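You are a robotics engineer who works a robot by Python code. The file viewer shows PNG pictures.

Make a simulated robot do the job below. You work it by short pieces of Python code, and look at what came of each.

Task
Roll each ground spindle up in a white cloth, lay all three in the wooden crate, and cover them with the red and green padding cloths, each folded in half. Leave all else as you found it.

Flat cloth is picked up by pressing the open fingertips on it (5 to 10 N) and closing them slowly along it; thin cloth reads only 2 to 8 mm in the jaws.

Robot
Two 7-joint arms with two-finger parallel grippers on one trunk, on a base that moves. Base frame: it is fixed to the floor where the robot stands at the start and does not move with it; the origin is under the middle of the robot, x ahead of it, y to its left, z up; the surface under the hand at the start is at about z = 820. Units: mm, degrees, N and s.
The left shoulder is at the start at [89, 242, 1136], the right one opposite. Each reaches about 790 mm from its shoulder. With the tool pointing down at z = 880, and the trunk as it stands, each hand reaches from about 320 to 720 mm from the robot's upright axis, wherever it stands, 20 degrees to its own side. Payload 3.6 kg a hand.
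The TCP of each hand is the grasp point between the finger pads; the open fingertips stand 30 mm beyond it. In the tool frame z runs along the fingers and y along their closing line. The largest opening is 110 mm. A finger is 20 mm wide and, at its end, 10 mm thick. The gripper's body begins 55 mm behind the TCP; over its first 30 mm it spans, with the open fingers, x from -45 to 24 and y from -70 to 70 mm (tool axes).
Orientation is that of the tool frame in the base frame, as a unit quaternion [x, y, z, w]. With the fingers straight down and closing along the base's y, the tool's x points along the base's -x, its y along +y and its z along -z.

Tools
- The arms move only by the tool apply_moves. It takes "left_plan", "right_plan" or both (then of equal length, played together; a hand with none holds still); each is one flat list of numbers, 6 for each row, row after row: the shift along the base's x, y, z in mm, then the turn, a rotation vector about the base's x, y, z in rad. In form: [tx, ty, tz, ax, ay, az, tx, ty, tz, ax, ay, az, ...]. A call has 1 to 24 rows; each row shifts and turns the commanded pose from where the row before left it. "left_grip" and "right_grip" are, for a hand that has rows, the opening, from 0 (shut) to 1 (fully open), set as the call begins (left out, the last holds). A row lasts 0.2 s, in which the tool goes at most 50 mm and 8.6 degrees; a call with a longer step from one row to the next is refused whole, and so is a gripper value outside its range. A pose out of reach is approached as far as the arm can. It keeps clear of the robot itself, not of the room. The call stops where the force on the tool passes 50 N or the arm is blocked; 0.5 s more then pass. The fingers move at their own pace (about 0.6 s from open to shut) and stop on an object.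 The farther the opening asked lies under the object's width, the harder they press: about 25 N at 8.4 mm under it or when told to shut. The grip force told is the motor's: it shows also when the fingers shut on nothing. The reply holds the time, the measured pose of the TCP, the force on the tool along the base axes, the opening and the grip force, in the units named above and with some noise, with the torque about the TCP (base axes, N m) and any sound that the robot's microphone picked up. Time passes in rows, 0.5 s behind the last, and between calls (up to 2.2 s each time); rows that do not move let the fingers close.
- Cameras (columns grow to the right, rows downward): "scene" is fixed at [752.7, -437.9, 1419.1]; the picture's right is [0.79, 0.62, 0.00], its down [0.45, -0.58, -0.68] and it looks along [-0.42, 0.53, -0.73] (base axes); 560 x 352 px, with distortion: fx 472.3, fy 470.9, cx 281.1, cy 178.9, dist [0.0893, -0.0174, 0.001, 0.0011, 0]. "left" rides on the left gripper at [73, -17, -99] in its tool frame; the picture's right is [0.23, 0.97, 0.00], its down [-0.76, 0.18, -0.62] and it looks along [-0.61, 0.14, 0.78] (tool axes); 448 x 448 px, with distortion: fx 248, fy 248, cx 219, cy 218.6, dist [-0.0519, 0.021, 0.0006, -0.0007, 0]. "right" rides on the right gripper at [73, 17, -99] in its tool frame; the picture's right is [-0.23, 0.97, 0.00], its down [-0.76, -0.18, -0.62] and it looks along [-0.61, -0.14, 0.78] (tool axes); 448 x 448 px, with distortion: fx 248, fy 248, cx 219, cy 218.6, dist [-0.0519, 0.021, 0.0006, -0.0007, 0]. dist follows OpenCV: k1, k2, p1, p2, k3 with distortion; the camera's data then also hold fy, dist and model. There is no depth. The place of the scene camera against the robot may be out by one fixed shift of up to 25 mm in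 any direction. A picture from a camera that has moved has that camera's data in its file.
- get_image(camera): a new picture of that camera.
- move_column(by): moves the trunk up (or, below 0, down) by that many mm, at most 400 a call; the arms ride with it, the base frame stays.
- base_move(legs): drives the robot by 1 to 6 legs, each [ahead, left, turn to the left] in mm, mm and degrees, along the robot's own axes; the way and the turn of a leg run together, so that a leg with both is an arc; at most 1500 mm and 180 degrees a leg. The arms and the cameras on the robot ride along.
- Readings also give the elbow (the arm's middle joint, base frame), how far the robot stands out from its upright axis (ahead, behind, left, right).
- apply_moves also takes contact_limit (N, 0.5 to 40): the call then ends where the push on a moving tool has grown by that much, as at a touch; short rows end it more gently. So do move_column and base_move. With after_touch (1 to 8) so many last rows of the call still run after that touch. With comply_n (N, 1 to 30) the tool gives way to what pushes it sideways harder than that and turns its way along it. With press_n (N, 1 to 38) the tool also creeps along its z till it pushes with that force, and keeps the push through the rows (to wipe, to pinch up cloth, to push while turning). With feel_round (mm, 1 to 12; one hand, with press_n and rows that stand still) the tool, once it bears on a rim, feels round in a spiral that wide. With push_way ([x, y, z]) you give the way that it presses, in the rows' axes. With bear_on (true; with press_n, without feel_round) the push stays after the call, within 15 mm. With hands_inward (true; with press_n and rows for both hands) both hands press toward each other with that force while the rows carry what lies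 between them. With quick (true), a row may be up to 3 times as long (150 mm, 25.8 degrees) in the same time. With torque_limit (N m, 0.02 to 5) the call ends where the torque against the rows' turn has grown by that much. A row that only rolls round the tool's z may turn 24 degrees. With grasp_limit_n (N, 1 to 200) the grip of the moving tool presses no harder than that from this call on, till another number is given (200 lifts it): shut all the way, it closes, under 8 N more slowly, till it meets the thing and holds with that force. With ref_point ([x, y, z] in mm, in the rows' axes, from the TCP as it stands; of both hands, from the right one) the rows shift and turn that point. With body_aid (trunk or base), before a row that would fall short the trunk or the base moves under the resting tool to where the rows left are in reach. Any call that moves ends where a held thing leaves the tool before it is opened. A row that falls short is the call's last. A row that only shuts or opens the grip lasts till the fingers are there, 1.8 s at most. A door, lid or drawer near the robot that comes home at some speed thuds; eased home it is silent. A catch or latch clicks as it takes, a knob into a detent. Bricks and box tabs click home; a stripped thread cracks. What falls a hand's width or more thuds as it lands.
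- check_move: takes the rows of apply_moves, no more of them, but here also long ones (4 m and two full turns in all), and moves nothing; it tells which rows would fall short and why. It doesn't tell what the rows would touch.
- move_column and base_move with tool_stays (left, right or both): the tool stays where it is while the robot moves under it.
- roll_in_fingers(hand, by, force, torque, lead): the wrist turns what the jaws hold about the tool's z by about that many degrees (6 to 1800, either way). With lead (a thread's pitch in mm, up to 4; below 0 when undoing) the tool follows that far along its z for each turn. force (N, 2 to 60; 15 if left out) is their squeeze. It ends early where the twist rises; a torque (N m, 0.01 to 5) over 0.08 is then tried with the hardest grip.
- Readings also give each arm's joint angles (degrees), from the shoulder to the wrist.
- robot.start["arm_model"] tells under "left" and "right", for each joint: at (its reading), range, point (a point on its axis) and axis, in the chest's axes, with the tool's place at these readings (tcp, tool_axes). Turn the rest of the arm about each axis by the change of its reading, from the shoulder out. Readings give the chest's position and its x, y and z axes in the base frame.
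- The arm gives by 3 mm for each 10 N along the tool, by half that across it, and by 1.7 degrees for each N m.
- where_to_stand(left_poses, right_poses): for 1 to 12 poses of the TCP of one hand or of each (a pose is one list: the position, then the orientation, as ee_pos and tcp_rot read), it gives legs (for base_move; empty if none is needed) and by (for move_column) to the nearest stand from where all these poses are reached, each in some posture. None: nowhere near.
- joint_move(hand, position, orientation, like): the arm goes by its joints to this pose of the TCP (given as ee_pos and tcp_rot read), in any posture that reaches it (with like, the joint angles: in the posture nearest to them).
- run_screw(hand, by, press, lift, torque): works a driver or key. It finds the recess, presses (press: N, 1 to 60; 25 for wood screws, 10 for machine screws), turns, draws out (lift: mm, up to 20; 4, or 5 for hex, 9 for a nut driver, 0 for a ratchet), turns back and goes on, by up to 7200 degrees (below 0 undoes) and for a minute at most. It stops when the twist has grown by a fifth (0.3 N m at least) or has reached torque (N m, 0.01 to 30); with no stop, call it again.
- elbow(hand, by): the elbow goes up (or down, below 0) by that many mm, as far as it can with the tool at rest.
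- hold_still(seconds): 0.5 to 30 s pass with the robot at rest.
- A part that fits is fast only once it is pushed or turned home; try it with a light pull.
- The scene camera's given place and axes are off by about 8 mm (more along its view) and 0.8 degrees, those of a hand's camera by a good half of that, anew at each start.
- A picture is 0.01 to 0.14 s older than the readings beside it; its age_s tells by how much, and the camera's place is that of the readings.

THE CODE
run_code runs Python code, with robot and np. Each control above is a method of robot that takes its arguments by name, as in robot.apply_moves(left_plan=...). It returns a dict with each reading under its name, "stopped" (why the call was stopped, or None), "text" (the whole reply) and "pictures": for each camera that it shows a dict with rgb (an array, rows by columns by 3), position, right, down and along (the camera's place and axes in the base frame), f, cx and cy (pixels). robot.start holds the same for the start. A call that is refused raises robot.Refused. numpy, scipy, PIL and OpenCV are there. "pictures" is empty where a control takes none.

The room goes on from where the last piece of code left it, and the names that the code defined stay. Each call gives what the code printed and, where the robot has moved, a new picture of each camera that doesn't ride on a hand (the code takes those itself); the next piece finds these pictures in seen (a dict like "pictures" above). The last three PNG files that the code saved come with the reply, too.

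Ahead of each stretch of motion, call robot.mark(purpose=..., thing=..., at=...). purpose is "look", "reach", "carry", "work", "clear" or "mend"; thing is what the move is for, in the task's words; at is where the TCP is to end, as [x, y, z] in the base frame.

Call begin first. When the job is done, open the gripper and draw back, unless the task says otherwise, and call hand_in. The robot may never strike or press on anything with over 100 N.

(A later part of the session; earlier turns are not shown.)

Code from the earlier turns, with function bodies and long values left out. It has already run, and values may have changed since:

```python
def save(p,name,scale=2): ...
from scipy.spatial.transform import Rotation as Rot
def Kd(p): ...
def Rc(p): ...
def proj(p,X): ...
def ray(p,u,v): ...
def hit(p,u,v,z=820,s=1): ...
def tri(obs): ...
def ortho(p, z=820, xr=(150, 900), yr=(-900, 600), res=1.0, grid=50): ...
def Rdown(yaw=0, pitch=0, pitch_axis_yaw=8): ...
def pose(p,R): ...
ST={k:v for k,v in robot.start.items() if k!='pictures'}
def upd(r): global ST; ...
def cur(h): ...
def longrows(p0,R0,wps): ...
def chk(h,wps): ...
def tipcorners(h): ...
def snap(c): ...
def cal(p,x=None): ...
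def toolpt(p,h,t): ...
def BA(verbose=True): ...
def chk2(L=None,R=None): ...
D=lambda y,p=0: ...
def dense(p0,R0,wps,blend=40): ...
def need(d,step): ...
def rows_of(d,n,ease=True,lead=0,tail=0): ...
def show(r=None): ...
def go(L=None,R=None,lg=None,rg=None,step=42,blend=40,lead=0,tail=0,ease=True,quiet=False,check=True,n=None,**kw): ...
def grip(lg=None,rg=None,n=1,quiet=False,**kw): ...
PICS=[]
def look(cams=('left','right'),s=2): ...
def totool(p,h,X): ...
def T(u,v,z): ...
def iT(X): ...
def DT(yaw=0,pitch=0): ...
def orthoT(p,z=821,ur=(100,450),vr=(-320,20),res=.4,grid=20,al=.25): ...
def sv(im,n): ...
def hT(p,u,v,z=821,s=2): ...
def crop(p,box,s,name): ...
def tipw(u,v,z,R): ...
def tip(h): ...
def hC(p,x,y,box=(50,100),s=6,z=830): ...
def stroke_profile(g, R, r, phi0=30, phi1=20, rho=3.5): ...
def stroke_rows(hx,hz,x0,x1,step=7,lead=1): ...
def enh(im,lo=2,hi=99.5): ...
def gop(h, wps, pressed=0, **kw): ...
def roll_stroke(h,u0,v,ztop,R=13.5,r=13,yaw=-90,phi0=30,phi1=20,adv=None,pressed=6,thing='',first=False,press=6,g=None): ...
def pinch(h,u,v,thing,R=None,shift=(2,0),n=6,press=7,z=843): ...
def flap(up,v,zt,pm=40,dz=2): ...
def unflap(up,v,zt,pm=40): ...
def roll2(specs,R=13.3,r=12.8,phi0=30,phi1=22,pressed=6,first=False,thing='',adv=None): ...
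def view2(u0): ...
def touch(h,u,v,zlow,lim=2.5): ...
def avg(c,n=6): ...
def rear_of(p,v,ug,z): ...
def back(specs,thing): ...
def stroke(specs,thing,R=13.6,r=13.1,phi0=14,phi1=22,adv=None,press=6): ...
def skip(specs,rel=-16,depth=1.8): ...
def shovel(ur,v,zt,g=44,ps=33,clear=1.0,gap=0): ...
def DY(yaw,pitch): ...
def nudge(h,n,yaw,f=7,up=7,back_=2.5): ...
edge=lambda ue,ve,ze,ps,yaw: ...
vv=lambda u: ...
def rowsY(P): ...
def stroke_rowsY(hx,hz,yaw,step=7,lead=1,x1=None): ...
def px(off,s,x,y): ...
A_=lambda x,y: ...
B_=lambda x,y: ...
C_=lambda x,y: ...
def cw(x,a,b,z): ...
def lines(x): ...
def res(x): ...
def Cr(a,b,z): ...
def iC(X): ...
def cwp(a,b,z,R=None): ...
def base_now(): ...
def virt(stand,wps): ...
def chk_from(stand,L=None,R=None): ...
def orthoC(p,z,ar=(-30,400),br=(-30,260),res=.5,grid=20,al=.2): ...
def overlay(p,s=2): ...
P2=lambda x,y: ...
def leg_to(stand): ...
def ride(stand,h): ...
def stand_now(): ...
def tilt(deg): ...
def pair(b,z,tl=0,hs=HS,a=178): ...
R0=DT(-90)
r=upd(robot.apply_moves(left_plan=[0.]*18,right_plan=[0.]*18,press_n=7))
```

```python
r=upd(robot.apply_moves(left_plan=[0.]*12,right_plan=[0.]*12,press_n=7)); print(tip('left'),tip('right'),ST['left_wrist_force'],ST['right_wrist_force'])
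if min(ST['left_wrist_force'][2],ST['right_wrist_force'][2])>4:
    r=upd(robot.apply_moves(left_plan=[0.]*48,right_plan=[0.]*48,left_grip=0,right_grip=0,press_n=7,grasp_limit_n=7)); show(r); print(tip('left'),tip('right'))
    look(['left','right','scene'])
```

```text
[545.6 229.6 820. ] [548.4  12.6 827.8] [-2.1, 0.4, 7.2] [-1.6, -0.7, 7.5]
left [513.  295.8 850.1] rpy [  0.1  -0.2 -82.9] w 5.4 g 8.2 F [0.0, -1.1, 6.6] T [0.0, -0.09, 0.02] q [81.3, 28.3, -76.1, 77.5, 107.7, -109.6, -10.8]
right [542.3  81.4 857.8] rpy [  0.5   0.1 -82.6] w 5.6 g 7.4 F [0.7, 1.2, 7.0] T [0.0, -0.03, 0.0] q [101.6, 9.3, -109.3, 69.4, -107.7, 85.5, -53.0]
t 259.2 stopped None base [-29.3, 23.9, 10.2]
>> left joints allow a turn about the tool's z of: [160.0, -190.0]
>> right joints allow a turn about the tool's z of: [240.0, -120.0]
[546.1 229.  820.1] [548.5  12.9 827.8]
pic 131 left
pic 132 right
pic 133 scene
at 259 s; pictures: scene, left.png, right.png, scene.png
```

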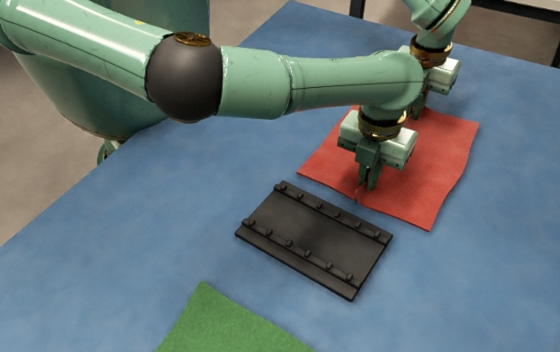

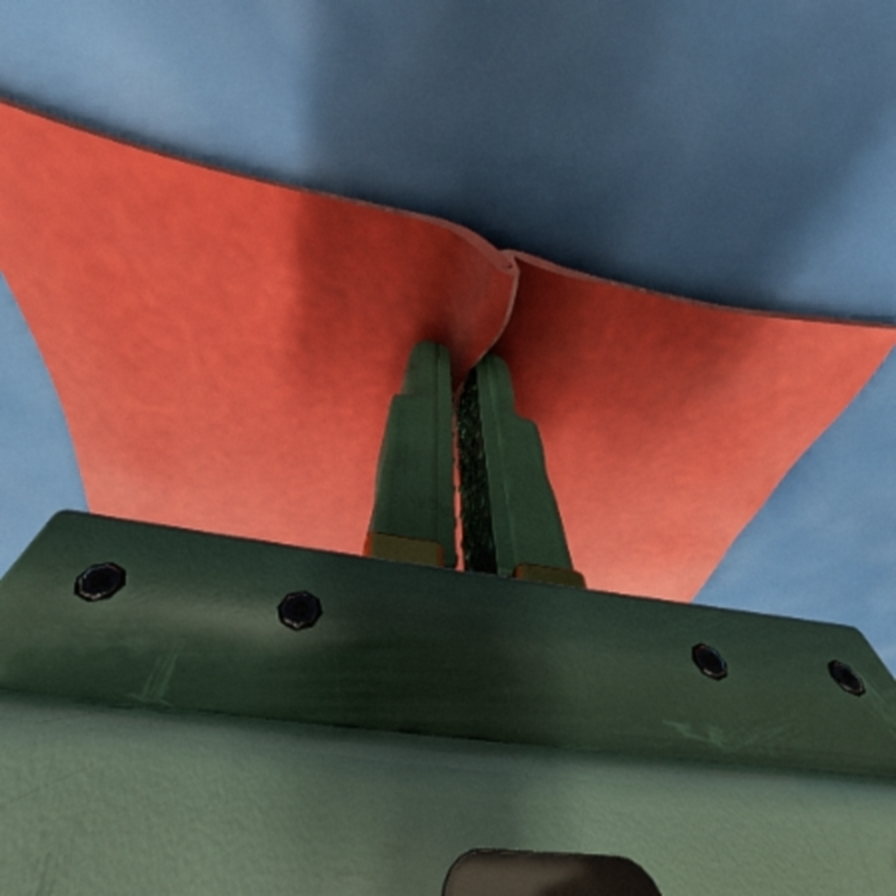

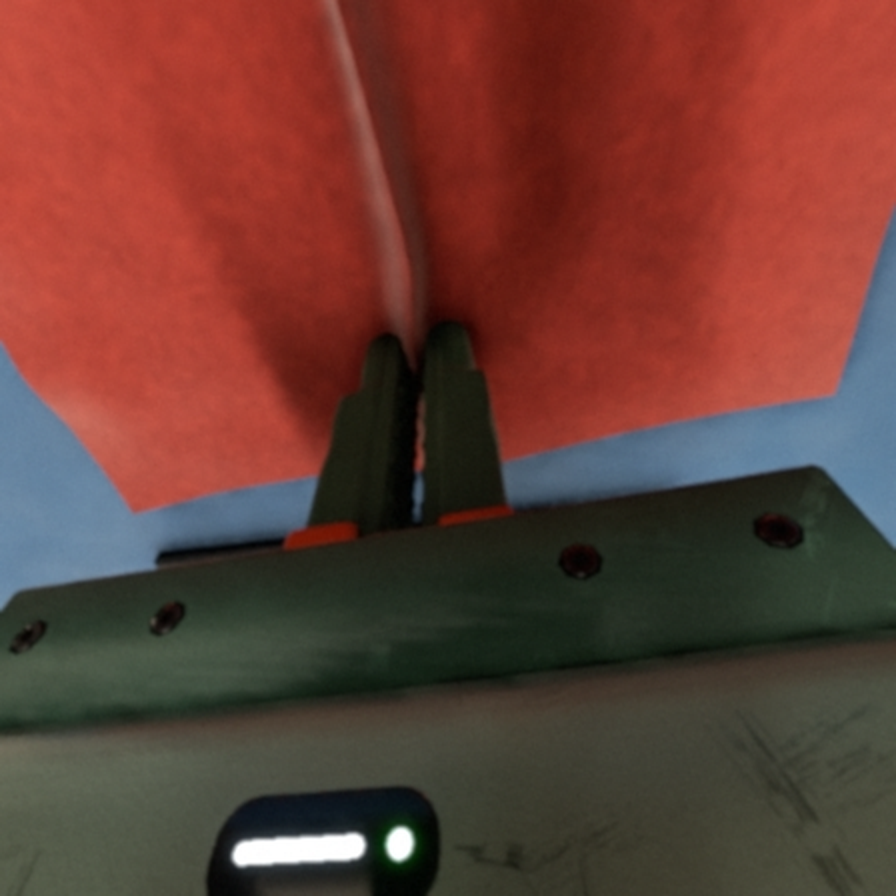

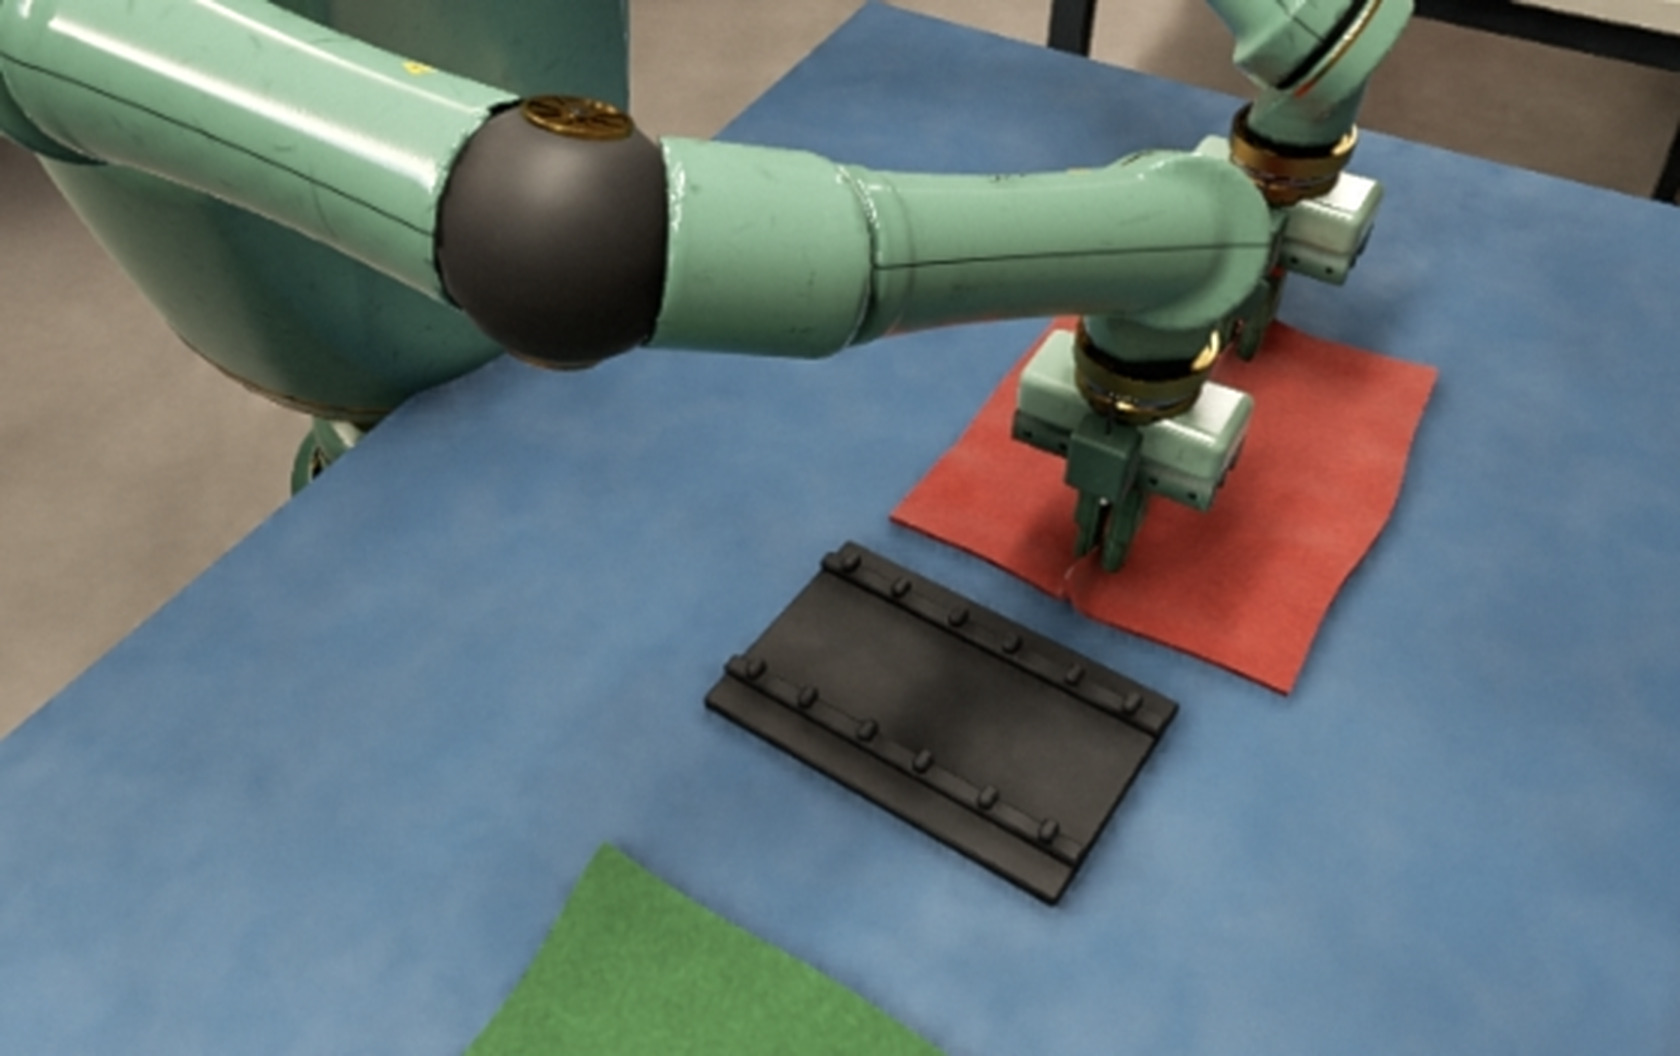

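```python
DZ={'left':-3.5,'right':3.5}
def pair(b,z,tl=0,hs=106.5,a=178): return cwp(a+hs,b,z+DZ['left'],tilt(tl)),cwp(a-hs,b,z+DZ['right'],tilt(tl))
path=[pair(-35,1010),pair(0,985),pair(45,955,4),pair(100,905,12),pair(140,868,18),pair(160,880,18),pair(150,980,5)]
for st in [(-35,-670,-28),(-45,-650,-28),(-45,-690,-28),(-25,-650,-26),(-45,-660,-32),(-45,-640,-32),(-55,-620,-34)]:
    t=chk_from(st,[p[0] for p in path],[p[1] for p in path]); print(st,t[:300].replace('\n',' | '))
S3=(-40,-655,-30)
cl,cr=virt(S3,path[0]); print(iT(cl[0]),iT(cr[0]))
b,Rb=base_now(); print(Rb.inv().apply(cl[0]-b),Rb.inv().apply(cr[0]-b))
```

```text
(-35, -670, -28) every row is in reach
(-45, -650, -28) every row is in reach
(-45, -690, -28) every row is in reach
(-25, -650, -26) every row is in reach
(-45, -660, -32) every row is in reach
(-45, -640, -32) every row is in reach
(-55, -620, -34) every row is in reach
[ 396.30629619  344.86412256 1036.5       ] [ 280.31333671  166.21745075 1043.5       ]
[ 438.41657184  294.93957137 1036.5       ] [ 313.23293227  122.60833106 1043.5       ]
at 259 s; pictures: scene
```

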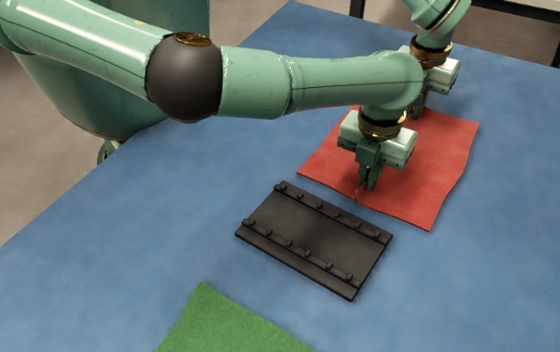

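```python
def gopair(wps,hs,step=38,blend=30,ease=True,lead=0,tail=0,n=None,lg=None,rg=None,dz0=0,quiet=False,dry=False,**kw):
    # wps: poses of the point midway between the two TCPs; the hands stay +-hs along the tool's x
    (pl,Rl),(pr,Rr)=cur('left'),cur('right'); pl=pl-[0,0,dz0]; pr=pr-[0,0,dz0]
    c0=(pl+pr)/2; Rc0=Rot.concatenate([Rl,Rr]).mean()
    d=dense(c0,Rc0,wps,blend)
    n=n or need(d,step)+1
    while True:
        rw=rows_of(d,n,ease,lead,tail); c=c0.copy(); R=Rc0; P={'left':[(pl,Rl)],'right':[(pr,Rr)]}
        for i,x in enumerate(rw):
            c=c+x[:3]; R=Rot.from_rotvec(x[3:])*R; f=min(1,max(0,(i+1-lead)/min(n,5)))
            for h,sg,p0,Rh in(('left',1,pl,Rl),('right',-1,pr,Rr)):
                o0=R.apply(Rc0.inv().apply(p0-c0)); o1=R.apply([sg*hs,0,0])+[0,0,DZ[h]]
                P[h].append((c+(1-f)*o0+f*o1,R*Rot.from_rotvec((1-f)*(Rc0.inv()*Rh).as_rotvec())))
        rows={h:np.array([np.r_[b[0]-a[0],(b[1]*a[1].inv()).as_rotvec()] for a,b in zip(v[:-1],v[1:])]) for h,v in P.items()}
        if all(np.linalg.norm(v[:,:3],axis=1).max()<49.5 and np.degrees(np.linalg.norm(v[:,3:],axis=1).max())<8.5 for v in rows.values()): break
        n+=1
    assert len(rw)<=24,len(rw)
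    a={h+'_plan':[float(x) for x in v.ravel()] for h,v in rows.items()}
    c=robot.check_move(**a)['text']
    if 'every row is in reach' not in c or dry: print('NOT MOVED:',len(rw),c); return None
    if lg is not None: a['left_grip']=float(lg)
    if rg is not None: a['right_grip']=float(rg)
    r=upd(robot.apply_moves(**a,**kw))
    if not quiet: show(r)
    return r
def mid(b,z,tl=0,a=178): return cwp(a,b,z,tilt(tl))
S3=(-45,-645,-30)
carry=virt(S3,[mid(-35,1010)])[0]; print(iT(carry[0]))
robot.mark(purpose='work',thing='fold the red padding cloth in half by lifting its centre line',at=(carry[0]+carry[1].apply([106.5,0,0])).tolist())
r=gopair([tipw(547,121,965,R0),carry],106.5,step=32,blend=45,lead=1,dz0=2,lg=0,rg=0,grasp_limit_n=200)
look(['left','right','scene']); print(tip('left'),tip('right'))
```

```text
[ 347.94955964  249.87727615 1040.        ]
left [ 359.6  387.4 1033.7] rpy [  -0.2    0.4 -115.6] w 4.4 g 24.6 F [-0.5, -0.2, -0.2] T [0.02, -0.08, 0.08] q [100.9, 61.1, -73.1, 116.0, 146.2, -133.2, -21.1]
right [ 267.8  196.  1042.1] rpy [-5.000e-01 -1.000e-01 -1.159e+02] w 4.4 g 25.0 F [-0.1, 0.3, -0.1] T [-0.02, -0.02, 0.07] q [121.8, -8.3, -88.9, 98.2, -101.5, 102.5, 20.1]
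t 262.8 stopped None base [-29.3, 23.9, 10.2]
>> left joints allow a turn about the tool's z of: [170.0, -230.0]
>> right joints allow a turn about the tool's z of: [180.0, -190.0]
pic 134 left
pic 135 right
pic 136 scene
[ 405.4  339.5 1003.7] [ 290.   161.  1012.1]
at 264 s; pictures: scene, left.png, right.png, scene.png
```

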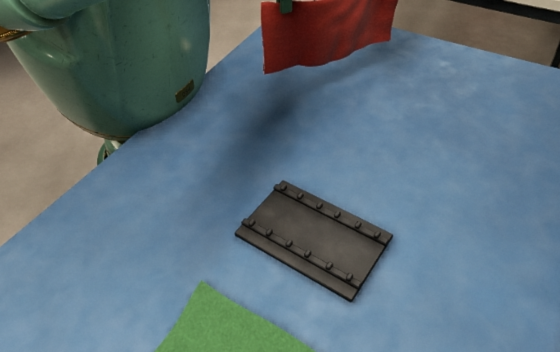

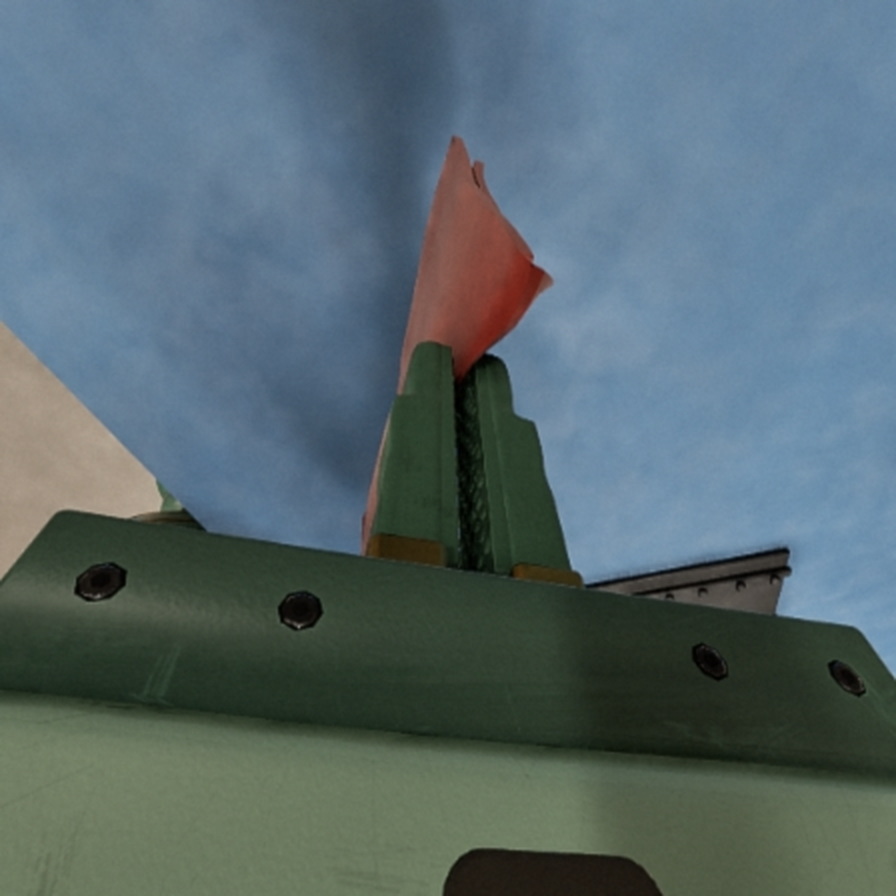

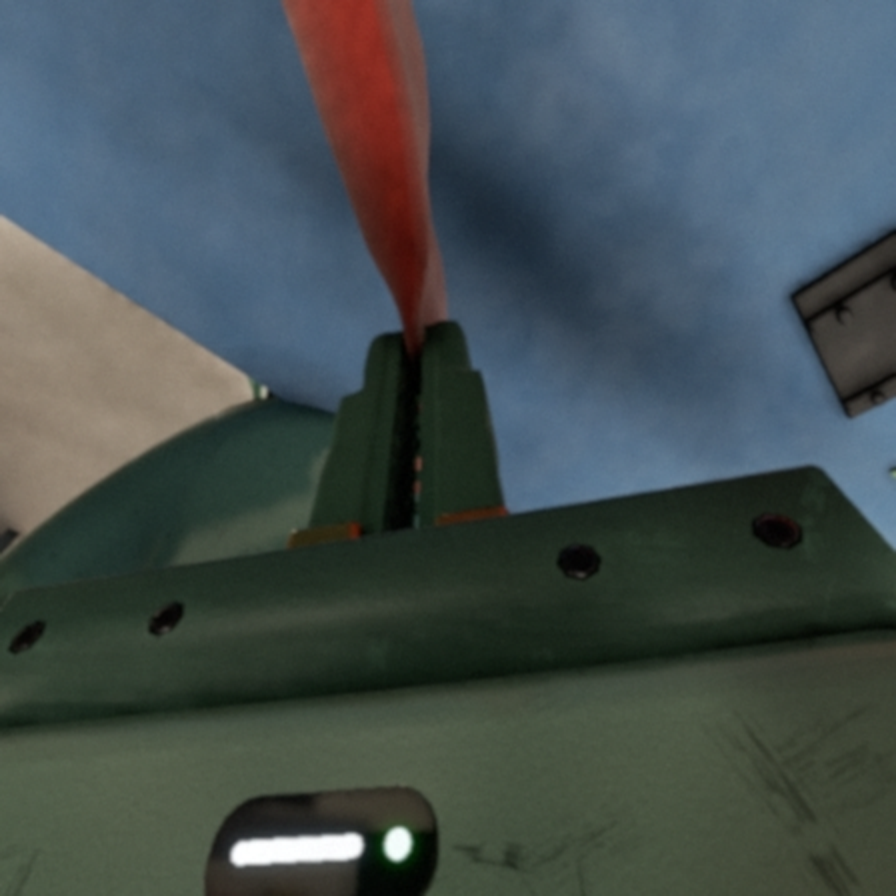

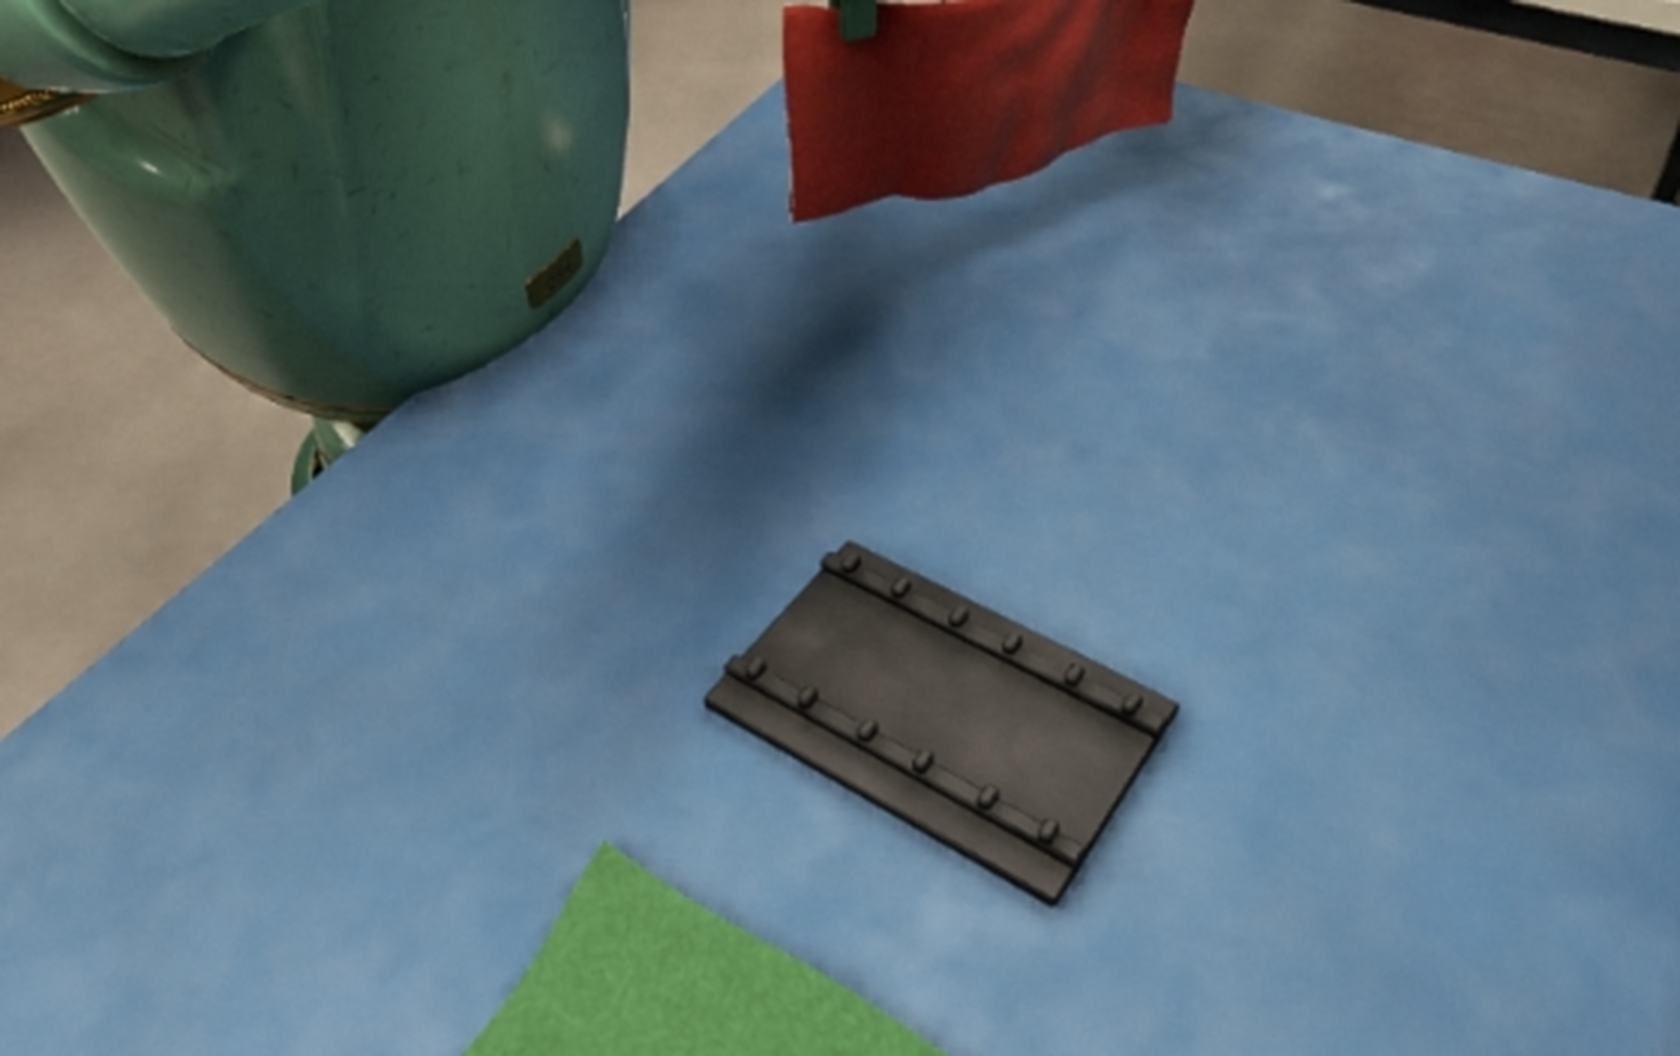

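```python
def leg_between(a,b):
    d=Rot.from_euler('z',-a[2],degrees=True).apply([b[0]-a[0],b[1]-a[1],0]); th=b[2]-a[2]; t=np.radians(th)
    k=1 if abs(t)<1e-6 else (t/2)/np.sin(t/2)
    e=Rot.from_euler('z',-t/2).apply(d)*k
    return [float(e[0]),float(e[1]),float(th)]
via=(-100,-330,-4)
legs=[leg_to(via),leg_between(via,S3)]; print(legs)
robot.mark(purpose='carry',thing='folded red padding cloth to the crate',at=ride(S3,'left')[0].tolist())
r=upd(robot.base_move(legs=legs)); show(r); print(stand_now(),iC(tip('left')),iC(tip('right')))
look(['left','right']); sv(overlay(PICS[-2]),'left.png'); sv(overlay(PICS[-1]),'right.png')
```

```text
[[-70.8490208921566, -358.2380757313011, -6.999999999999999], [145.94282715783712, -287.61698024390176, -26.0]]
left [ 554.7 -552.4 1033.5] rpy [-1.000e-01  4.000e-01 -1.487e+02] w 4.4 g 24.8 F [-0.3, 0.0, -0.6] T [-0.01, 0.0, 0.08] q [100.9, 61.1, -73.1, 115.9, 146.2, -133.2, -21.0]
right [ 372.8 -663.5 1041.8] rpy [  -0.5    0.  -148.9] w 4.4 g 25.1 F [-0.1, 0.7, -0.1] T [-0.07, -0.05, 0.08] q [121.8, -8.2, -88.9, 98.3, -101.5, 102.4, 20.1]
t 268.4 stopped None base [32.6, -646.1, -22.7]
[ -48.6 -645.1  -29.9] [ 279.7  -38.6 1003.5] [  66.3  -38.  1011.8]
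pic 137 left
pic 138 right
at 270 s; pictures: scene, left.png, right.png
```

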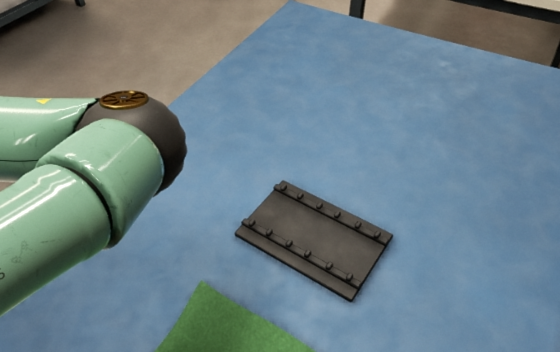

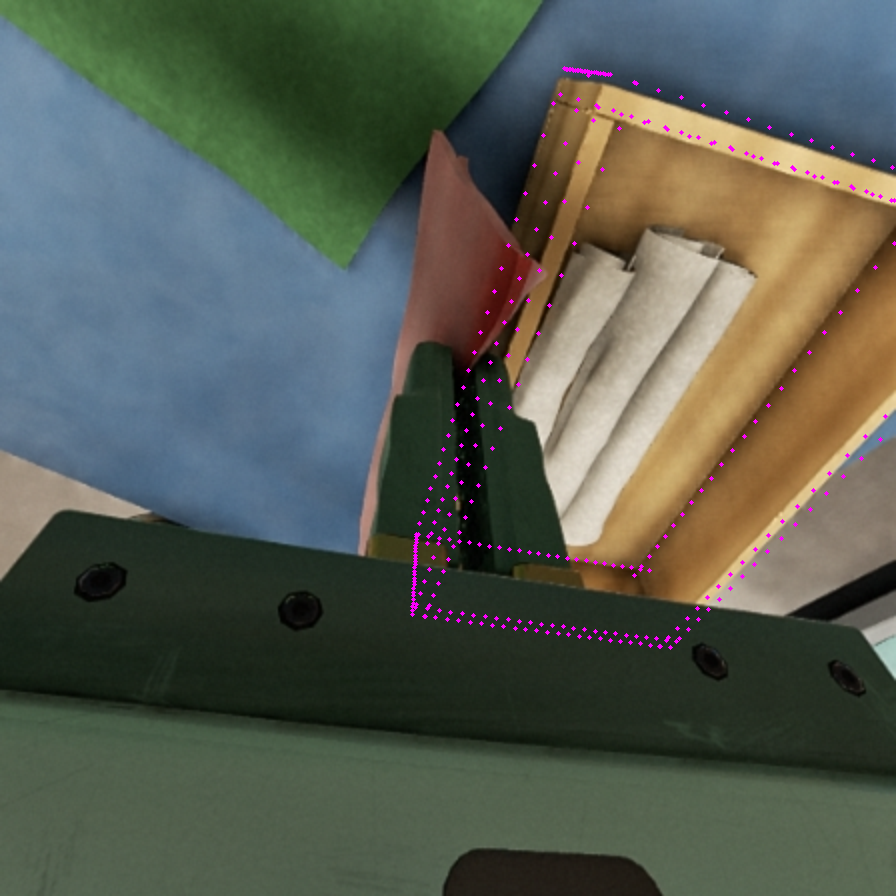

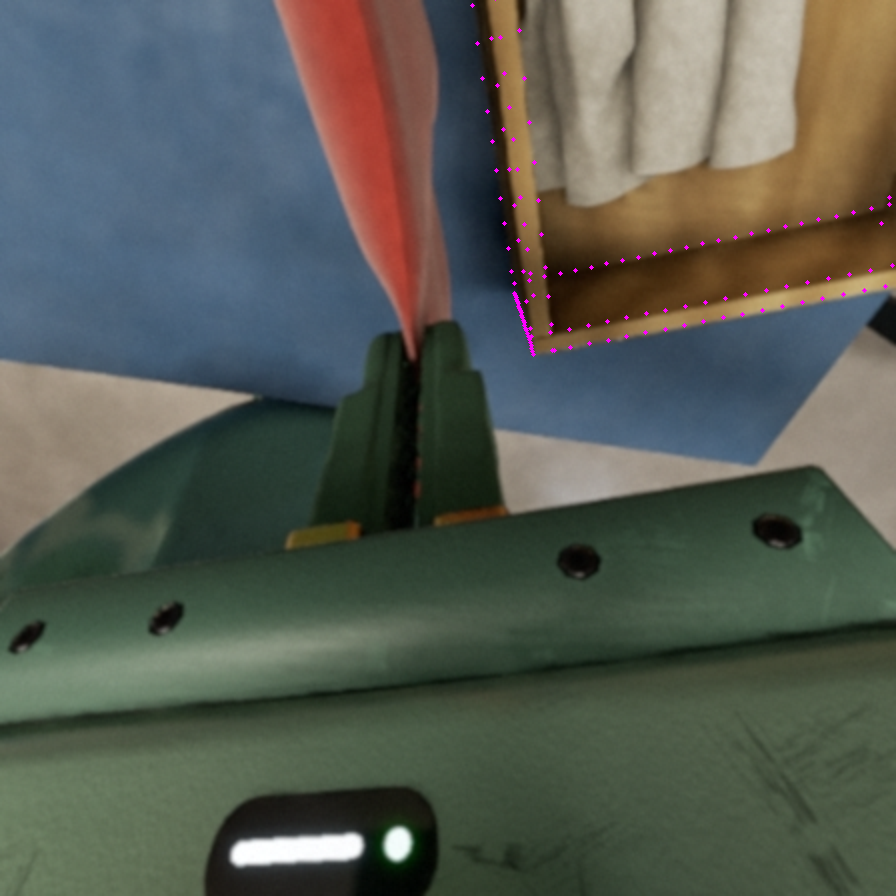

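```python
A0=176
W=[mid(-18,985,0,A0),mid(35,962,5,A0),mid(95,912,15,A0),mid(140,877,22,A0)]
robot.mark(purpose='carry',thing='folded red padding cloth over the rolls',at=pair(140,877,22,a=A0)[0][0].tolist())
r=gopair(W,106.5,step=17,blend=20)
if r:
    print(iC(tip('left')),iC(tip('right'))); look(['left','right'])
```

```text
left [ 655.2 -713.1  901.3] rpy [ -21.9   -0.  -149. ] w 4.4 g 25.2 F [-0.8, -0.1, -0.2] T [-0.05, -0.07, 0.0] q [92.4, 9.8, -82.5, 42.4, 133.1, -141.3, -39.4]
right [ 473.6 -822.5  908. ] rpy [ -21.8   -0.2 -148.7] w 4.4 g 25.0 F [0.4, 2.0, 0.3] T [-0.26, -0.03, 0.06] q [100.0, 13.5, -98.3, 81.7, -95.4, 91.8, -17.2]
t 273.3 stopped None base [32.6, -645.7, -22.7]
>> left joints allow a turn about the tool's z of: [140.0, -230.0]
>> right joints allow a turn about the tool's z of: [190.0, -150.0]
[282.1 139.8 873.5] [ 70.  139.2 880.2]
pic 139 left
pic 140 right
at 273 s; pictures: scene, left.png, right.png
```

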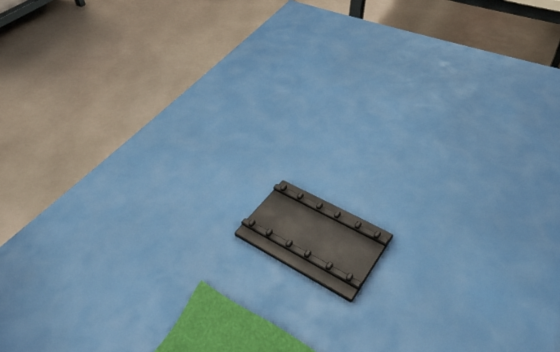

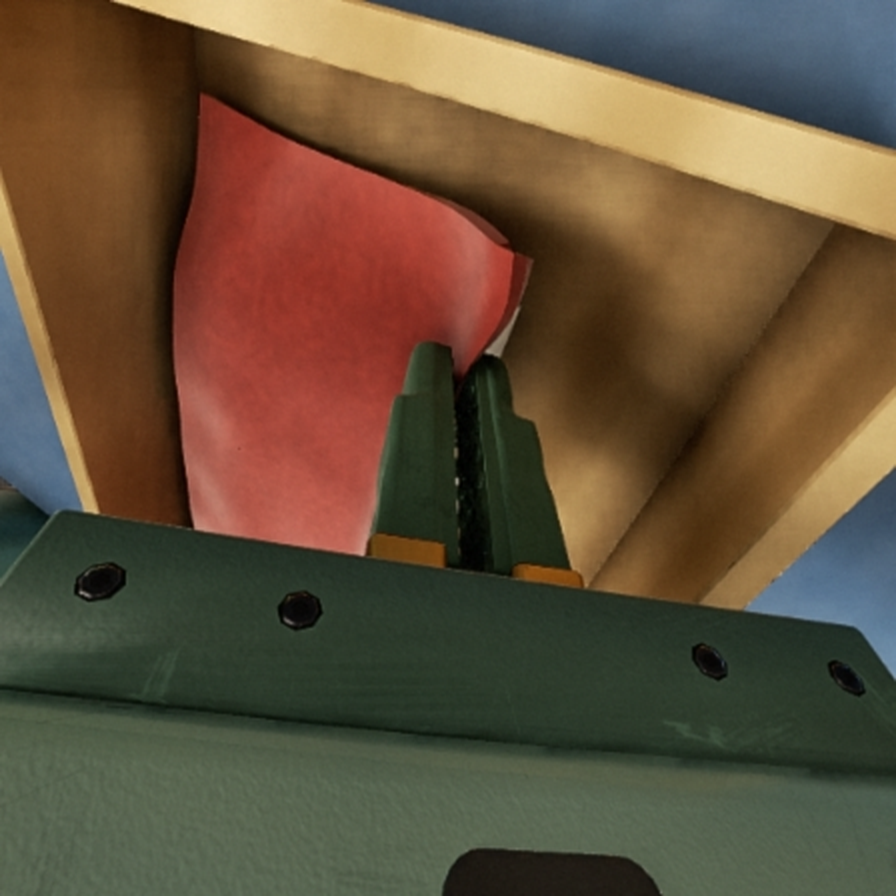

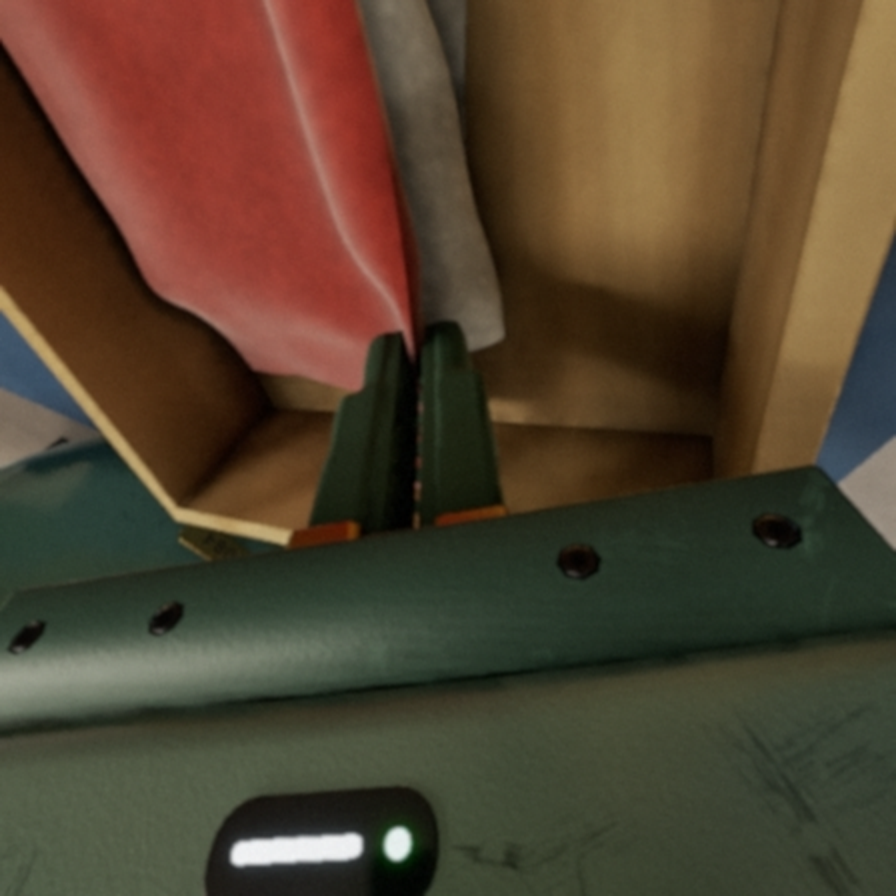

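```python
sv(orthoC(PICS[139],858),'o.png'); sv(orthoC(PICS[140],864),'o2.png')
def hC(p,u,v,z): return iC(hT(p,u,v,z))
for z in (835,850,865): print(z,hC(PICS[139],202,93,z),hC(PICS[139],175,290,z),hC(PICS[139],192,525,z),'|',hC(PICS[140],0,45,z+6),hC(PICS[140],155,292,z+6),hC(PICS[140],252,370,z+6))
print(hC(PICS[139],531,260,885),hC(PICS[140],358,0,890), hC(PICS[140],432,0,850))
```

```text
835 [325.9  17.2 835. ] [245.7  -3.3 835. ] [ 79.9  -9.7 835. ] | [175.1 -16.8 841. ] [ 82.2 -13.3 841. ] [ 39.9  21.7 841. ]
850 [328.6  31.  850. ] [255.9  12.4 850. ] [105.6   6.5 850. ] | [171.2   5.2 856. ] [ 87.8   8.4 856. ] [ 49.7  39.9 856. ]
865 [331.4  44.8 865. ] [266.2  28.1 865. ] [131.3  22.9 865. ] | [167.4  27.4 871. ] [ 93.3  30.2 871. ] [ 59.4  58.1 871. ]
[323.9 150.7 885. ] [147.6 150.3 890. ] [147.5 148.1 850. ]
at 273 s; pictures: o.png, o2.png
```

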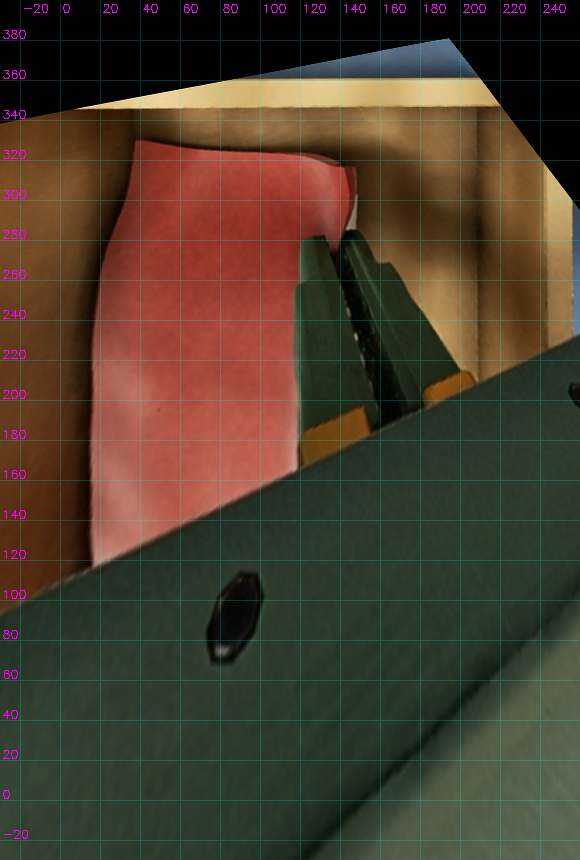

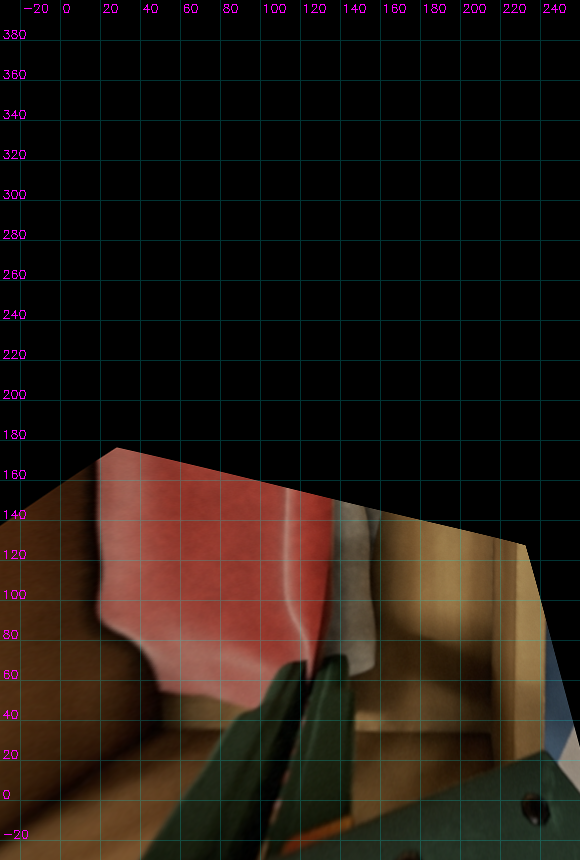

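```python
r=gopair([mid(147,873,24,A0)],106.5,n=1,ease=False,blend=1,quiet=True)
print(iC(tip('left')),iC(tip('right')),ST['left_wrist_force'],ST['right_wrist_force'])
robot.mark(purpose='clear',thing='red padding cloth',at=pair(130,975,0,a=A0)[0][0].tolist())
r=gopair([mid(164,876,24,A0),mid(166,915,18,A0),mid(130,975,0,A0)],106.5,step=16,blend=12,lead=1,lg=22/110,rg=22/110)
if r:
    look(['left','right']); sv(orthoC(PICS[-2],860),'o.png')
```

```text
[283.  146.6 869.7] [ 69.3 148.1 876.8] [-0.9, -0.2, 0.1] [0.9, 2.3, 0.1]
NOT MOVED: 13 left hand would fall short: row 3 (row 3: the arm is stretched; short by 8.0 mm and 1.0 degrees; another posture of the arm reaches the last pose; with body_aid the robot looks for a place from which the rows are in reach)
at 275 s; pictures: scene
```

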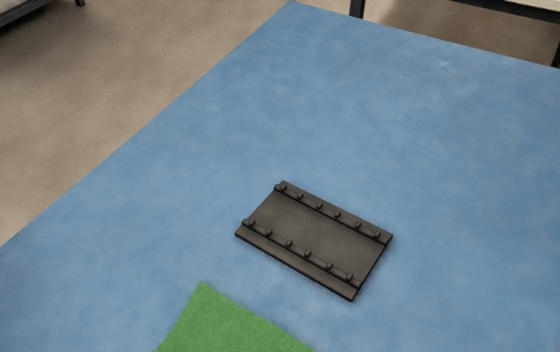

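```python
r=gopair([mid(166,876,17,A0),mid(168,915,10,A0),mid(130,975,0,A0)],106.5,step=16,blend=12,lead=1,lg=22/110,rg=22/110)
if r:
    look(['left','right']); sv(orthoC(PICS[-2],860),'o.png')
```

```text
left [ 644.5 -695.6 1001.4] rpy [-1.000e-01  1.000e-01 -1.488e+02] w 22.4 g 0.0 F [0.0, 0.0, 0.1] T [0.0, 0.0, 0.0] q [98.1, 30.9, -74.9, 79.2, 131.2, -129.2, -32.2]
right [ 462.1 -805.  1008.4] rpy [  -0.5   -0.3 -148.7] w 21.6 g 0.0 F [-0.1, 0.6, -0.2] T [-0.07, -0.02, 0.0] q [118.3, 8.7, -99.4, 92.6, -103.1, 99.6, -3.2]
t 278.7 stopped None base [32.6, -645.7, -22.7]
>> left joints allow a turn about the tool's z of: [160.0, -240.0]
>> right joints allow a turn about the tool's z of: [200.0, -170.0]
pic 141 left
pic 142 right
at 279 s; pictures: scene, left.png, right.png, o.png
```

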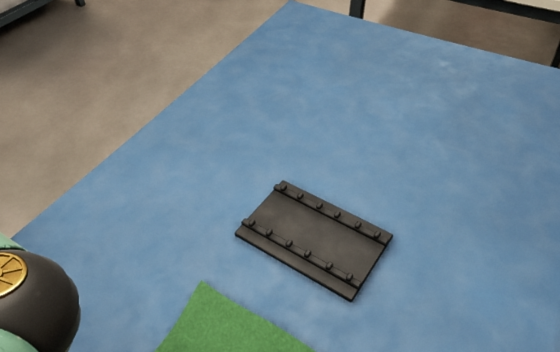

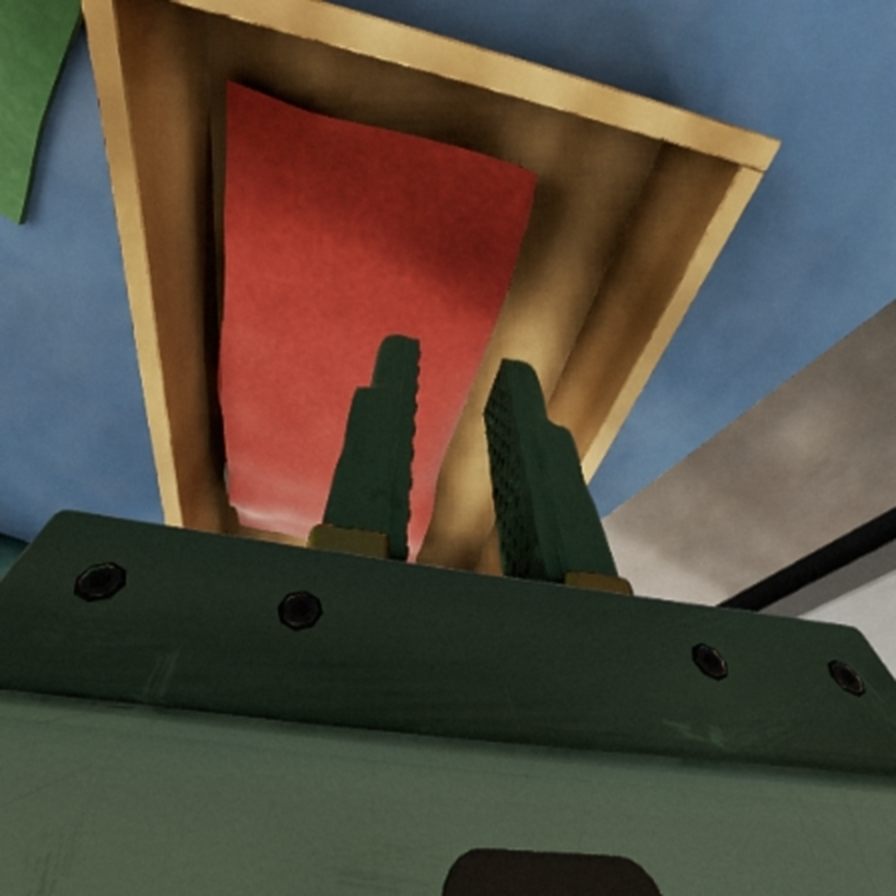

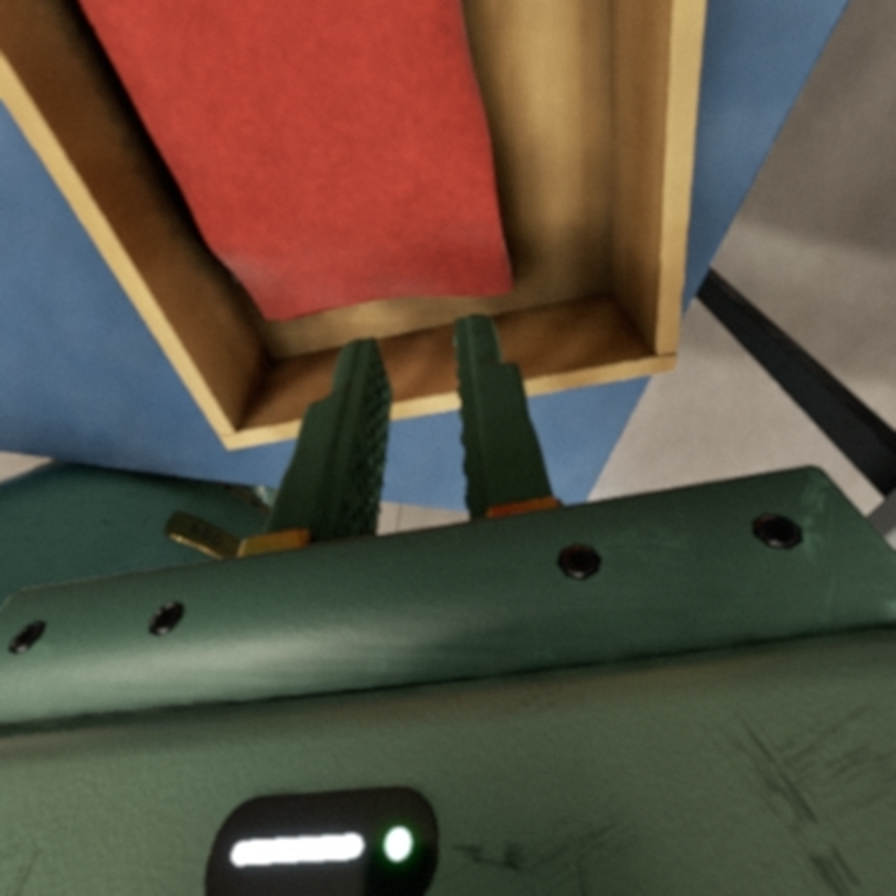

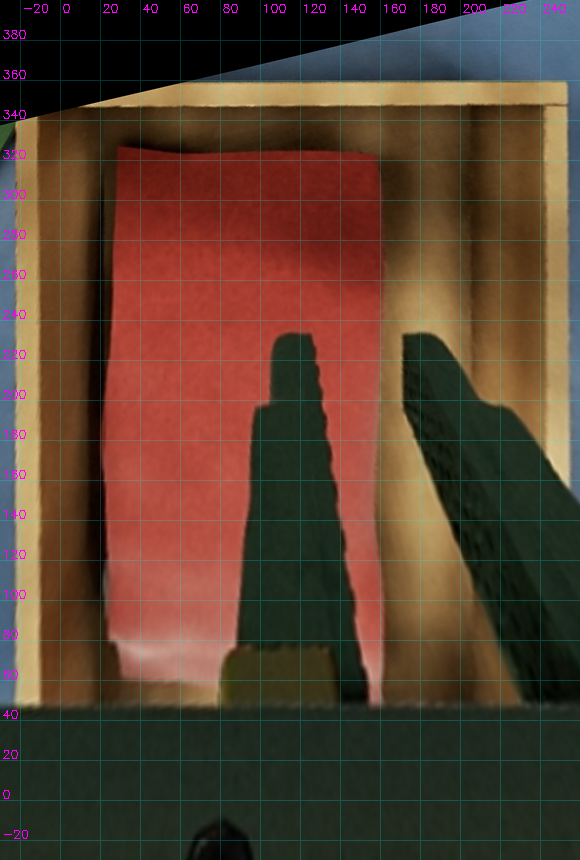

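```python
Lg=[tipw(558,-331,920,R0),tipw(558,-331,820,R0),tipw(558,-331,965,R0)]; Rg=[tipw(560,-547,930,R0),tipw(560,-547,826,R0),tipw(560,-547,970,R0)]
path=[pair(-25,990,0,a=A0),pair(95,915,15,a=A0),pair(146,880,20,a=A0),pair(166,882,14,a=A0)]
for st in [(-48,-645,0),(-48,-645,8),(-35,-600,0),(-35,-560,-5),(-30,-600,-15),(-30,-640,-15),(-30,-680,-10),(-30,-700,-5),(-30,-560,-25),(-30,-600,-22)]:
    a=chk_from(st,Lg,Rg); b=chk_from(st,[p[0] for p in path],[p[1] for p in path]); print(st,'\n   ',a[:150].replace('\n',' | '),'\n   ',b[:150].replace('\n',' | '))
for q in [(347,268),(545,0),(0,15)]: print(hT(PICS[137],*q,822))
```

```text
(-48, -645, 0) 
    right hand would fall short: row 1, 2, 3 (row 1: joint 2 at its end (1 is at the shoulder); short by 21.0 mm and 4.0 degrees; no clear posture reaches 
    left hand would fall short: row 2, 3, 4 (row 2: joint 2 at its end (1 is at the shoulder); short by 47.0 mm and 5.0 degrees; no clear posture reaches 
(-48, -645, 8) 
    every row is in reach 
    left hand would fall short: row 2, 3, 4 (row 2: joint 2 at its end (1 is at the shoulder); short by 90.0 mm and 9.0 degrees; no clear posture reaches 
(-35, -600, 0) 
    every row is in reach 
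    left hand would fall short: row 2, 3, 4 (row 2: joint 2 at its end (1 is at the shoulder); short by 66.0 mm and 7.0 degrees; no clear posture reaches 
(-35, -560, -5) 
    every row is in reach 
    left hand would fall short: row 2, 3, 4 (row 2: joint 2 at its end (1 is at the shoulder); short by 67.0 mm and 7.0 degrees; no clear posture reaches 
(-30, -600, -15) 
    right hand would fall short: row 1, 2, 3 (row 1: joint 2 at its end (1 is at the shoulder); short by 66.0 mm and 15.0 degrees; no clear posture reache 
    left hand would fall short: row 3, 4 (row 3: the arm is stretched; short by 58.0 mm and 4.0 degrees; the last pose is in reach with the trunk moved by
(-30, -640, -15) 
    right hand would fall short: row 1, 2, 3 (row 1: joint 2 at its end (1 is at the shoulder); short by 94.0 mm and 20.0 degrees; no clear posture reache 
    left hand would fall short: row 3, 4 (row 3: the arm is stretched; short by 32.0 mm and 2.0 degrees; the last pose is in reach with the trunk moved by
(-30, -680, -10) 
    right hand would fall short: row 1, 2, 3 (row 1: joint 2 at its end (1 is at the shoulder); short by 92.0 mm and 17.0 degrees; no clear posture reache 
    left hand would fall short: row 3, 4 (row 3: joint 2 at its end (1 is at the shoulder); short by 29.0 mm and 2.0 degrees; the last pose is in reach wi
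(-30, -700, -5) 
    right hand would fall short: row 1, 2, 3 (row 1: joint 2 at its end (1 is at the shoulder); short by 76.0 mm and 14.0 degrees; no clear posture reache 
    left hand would fall short: row 3, 4 (row 3: joint 2 at its end (1 is at the shoulder); short by 39.0 mm and 4.0 degrees; the last pose is in reach wi
(-30, -560, -25) 
    right hand would fall short: row 1, 2, 3 (row 1: joint 2 at its end (1 is at the shoulder); short by 105.0 mm and 25.0 degrees; no clear posture reach 
    left hand would fall short: row 3, 4 (row 3: the arm is stretched; short by 42.0 mm and 3.0 degrees; the last pose is in reach with the trunk moved by
(-30, -600, -22) 
    right hand would fall short: row 1, 2, 3 (row 1: joint 2 at its end (1 is at the shoulder); short by 112.0 mm and 25.0 degrees; no clear posture reach 
    left hand would fall short: row 3, 4 (row 3: the arm is stretched; short by 28.0 mm and 2.0 degrees; the last pose is in reach with the trunk moved by
[ 417.  -586.5  822. ]
[ 584.1 -593.4  822. ]
[ 421.9 -390.8  822. ]
at 279 s; pictures: scene
```

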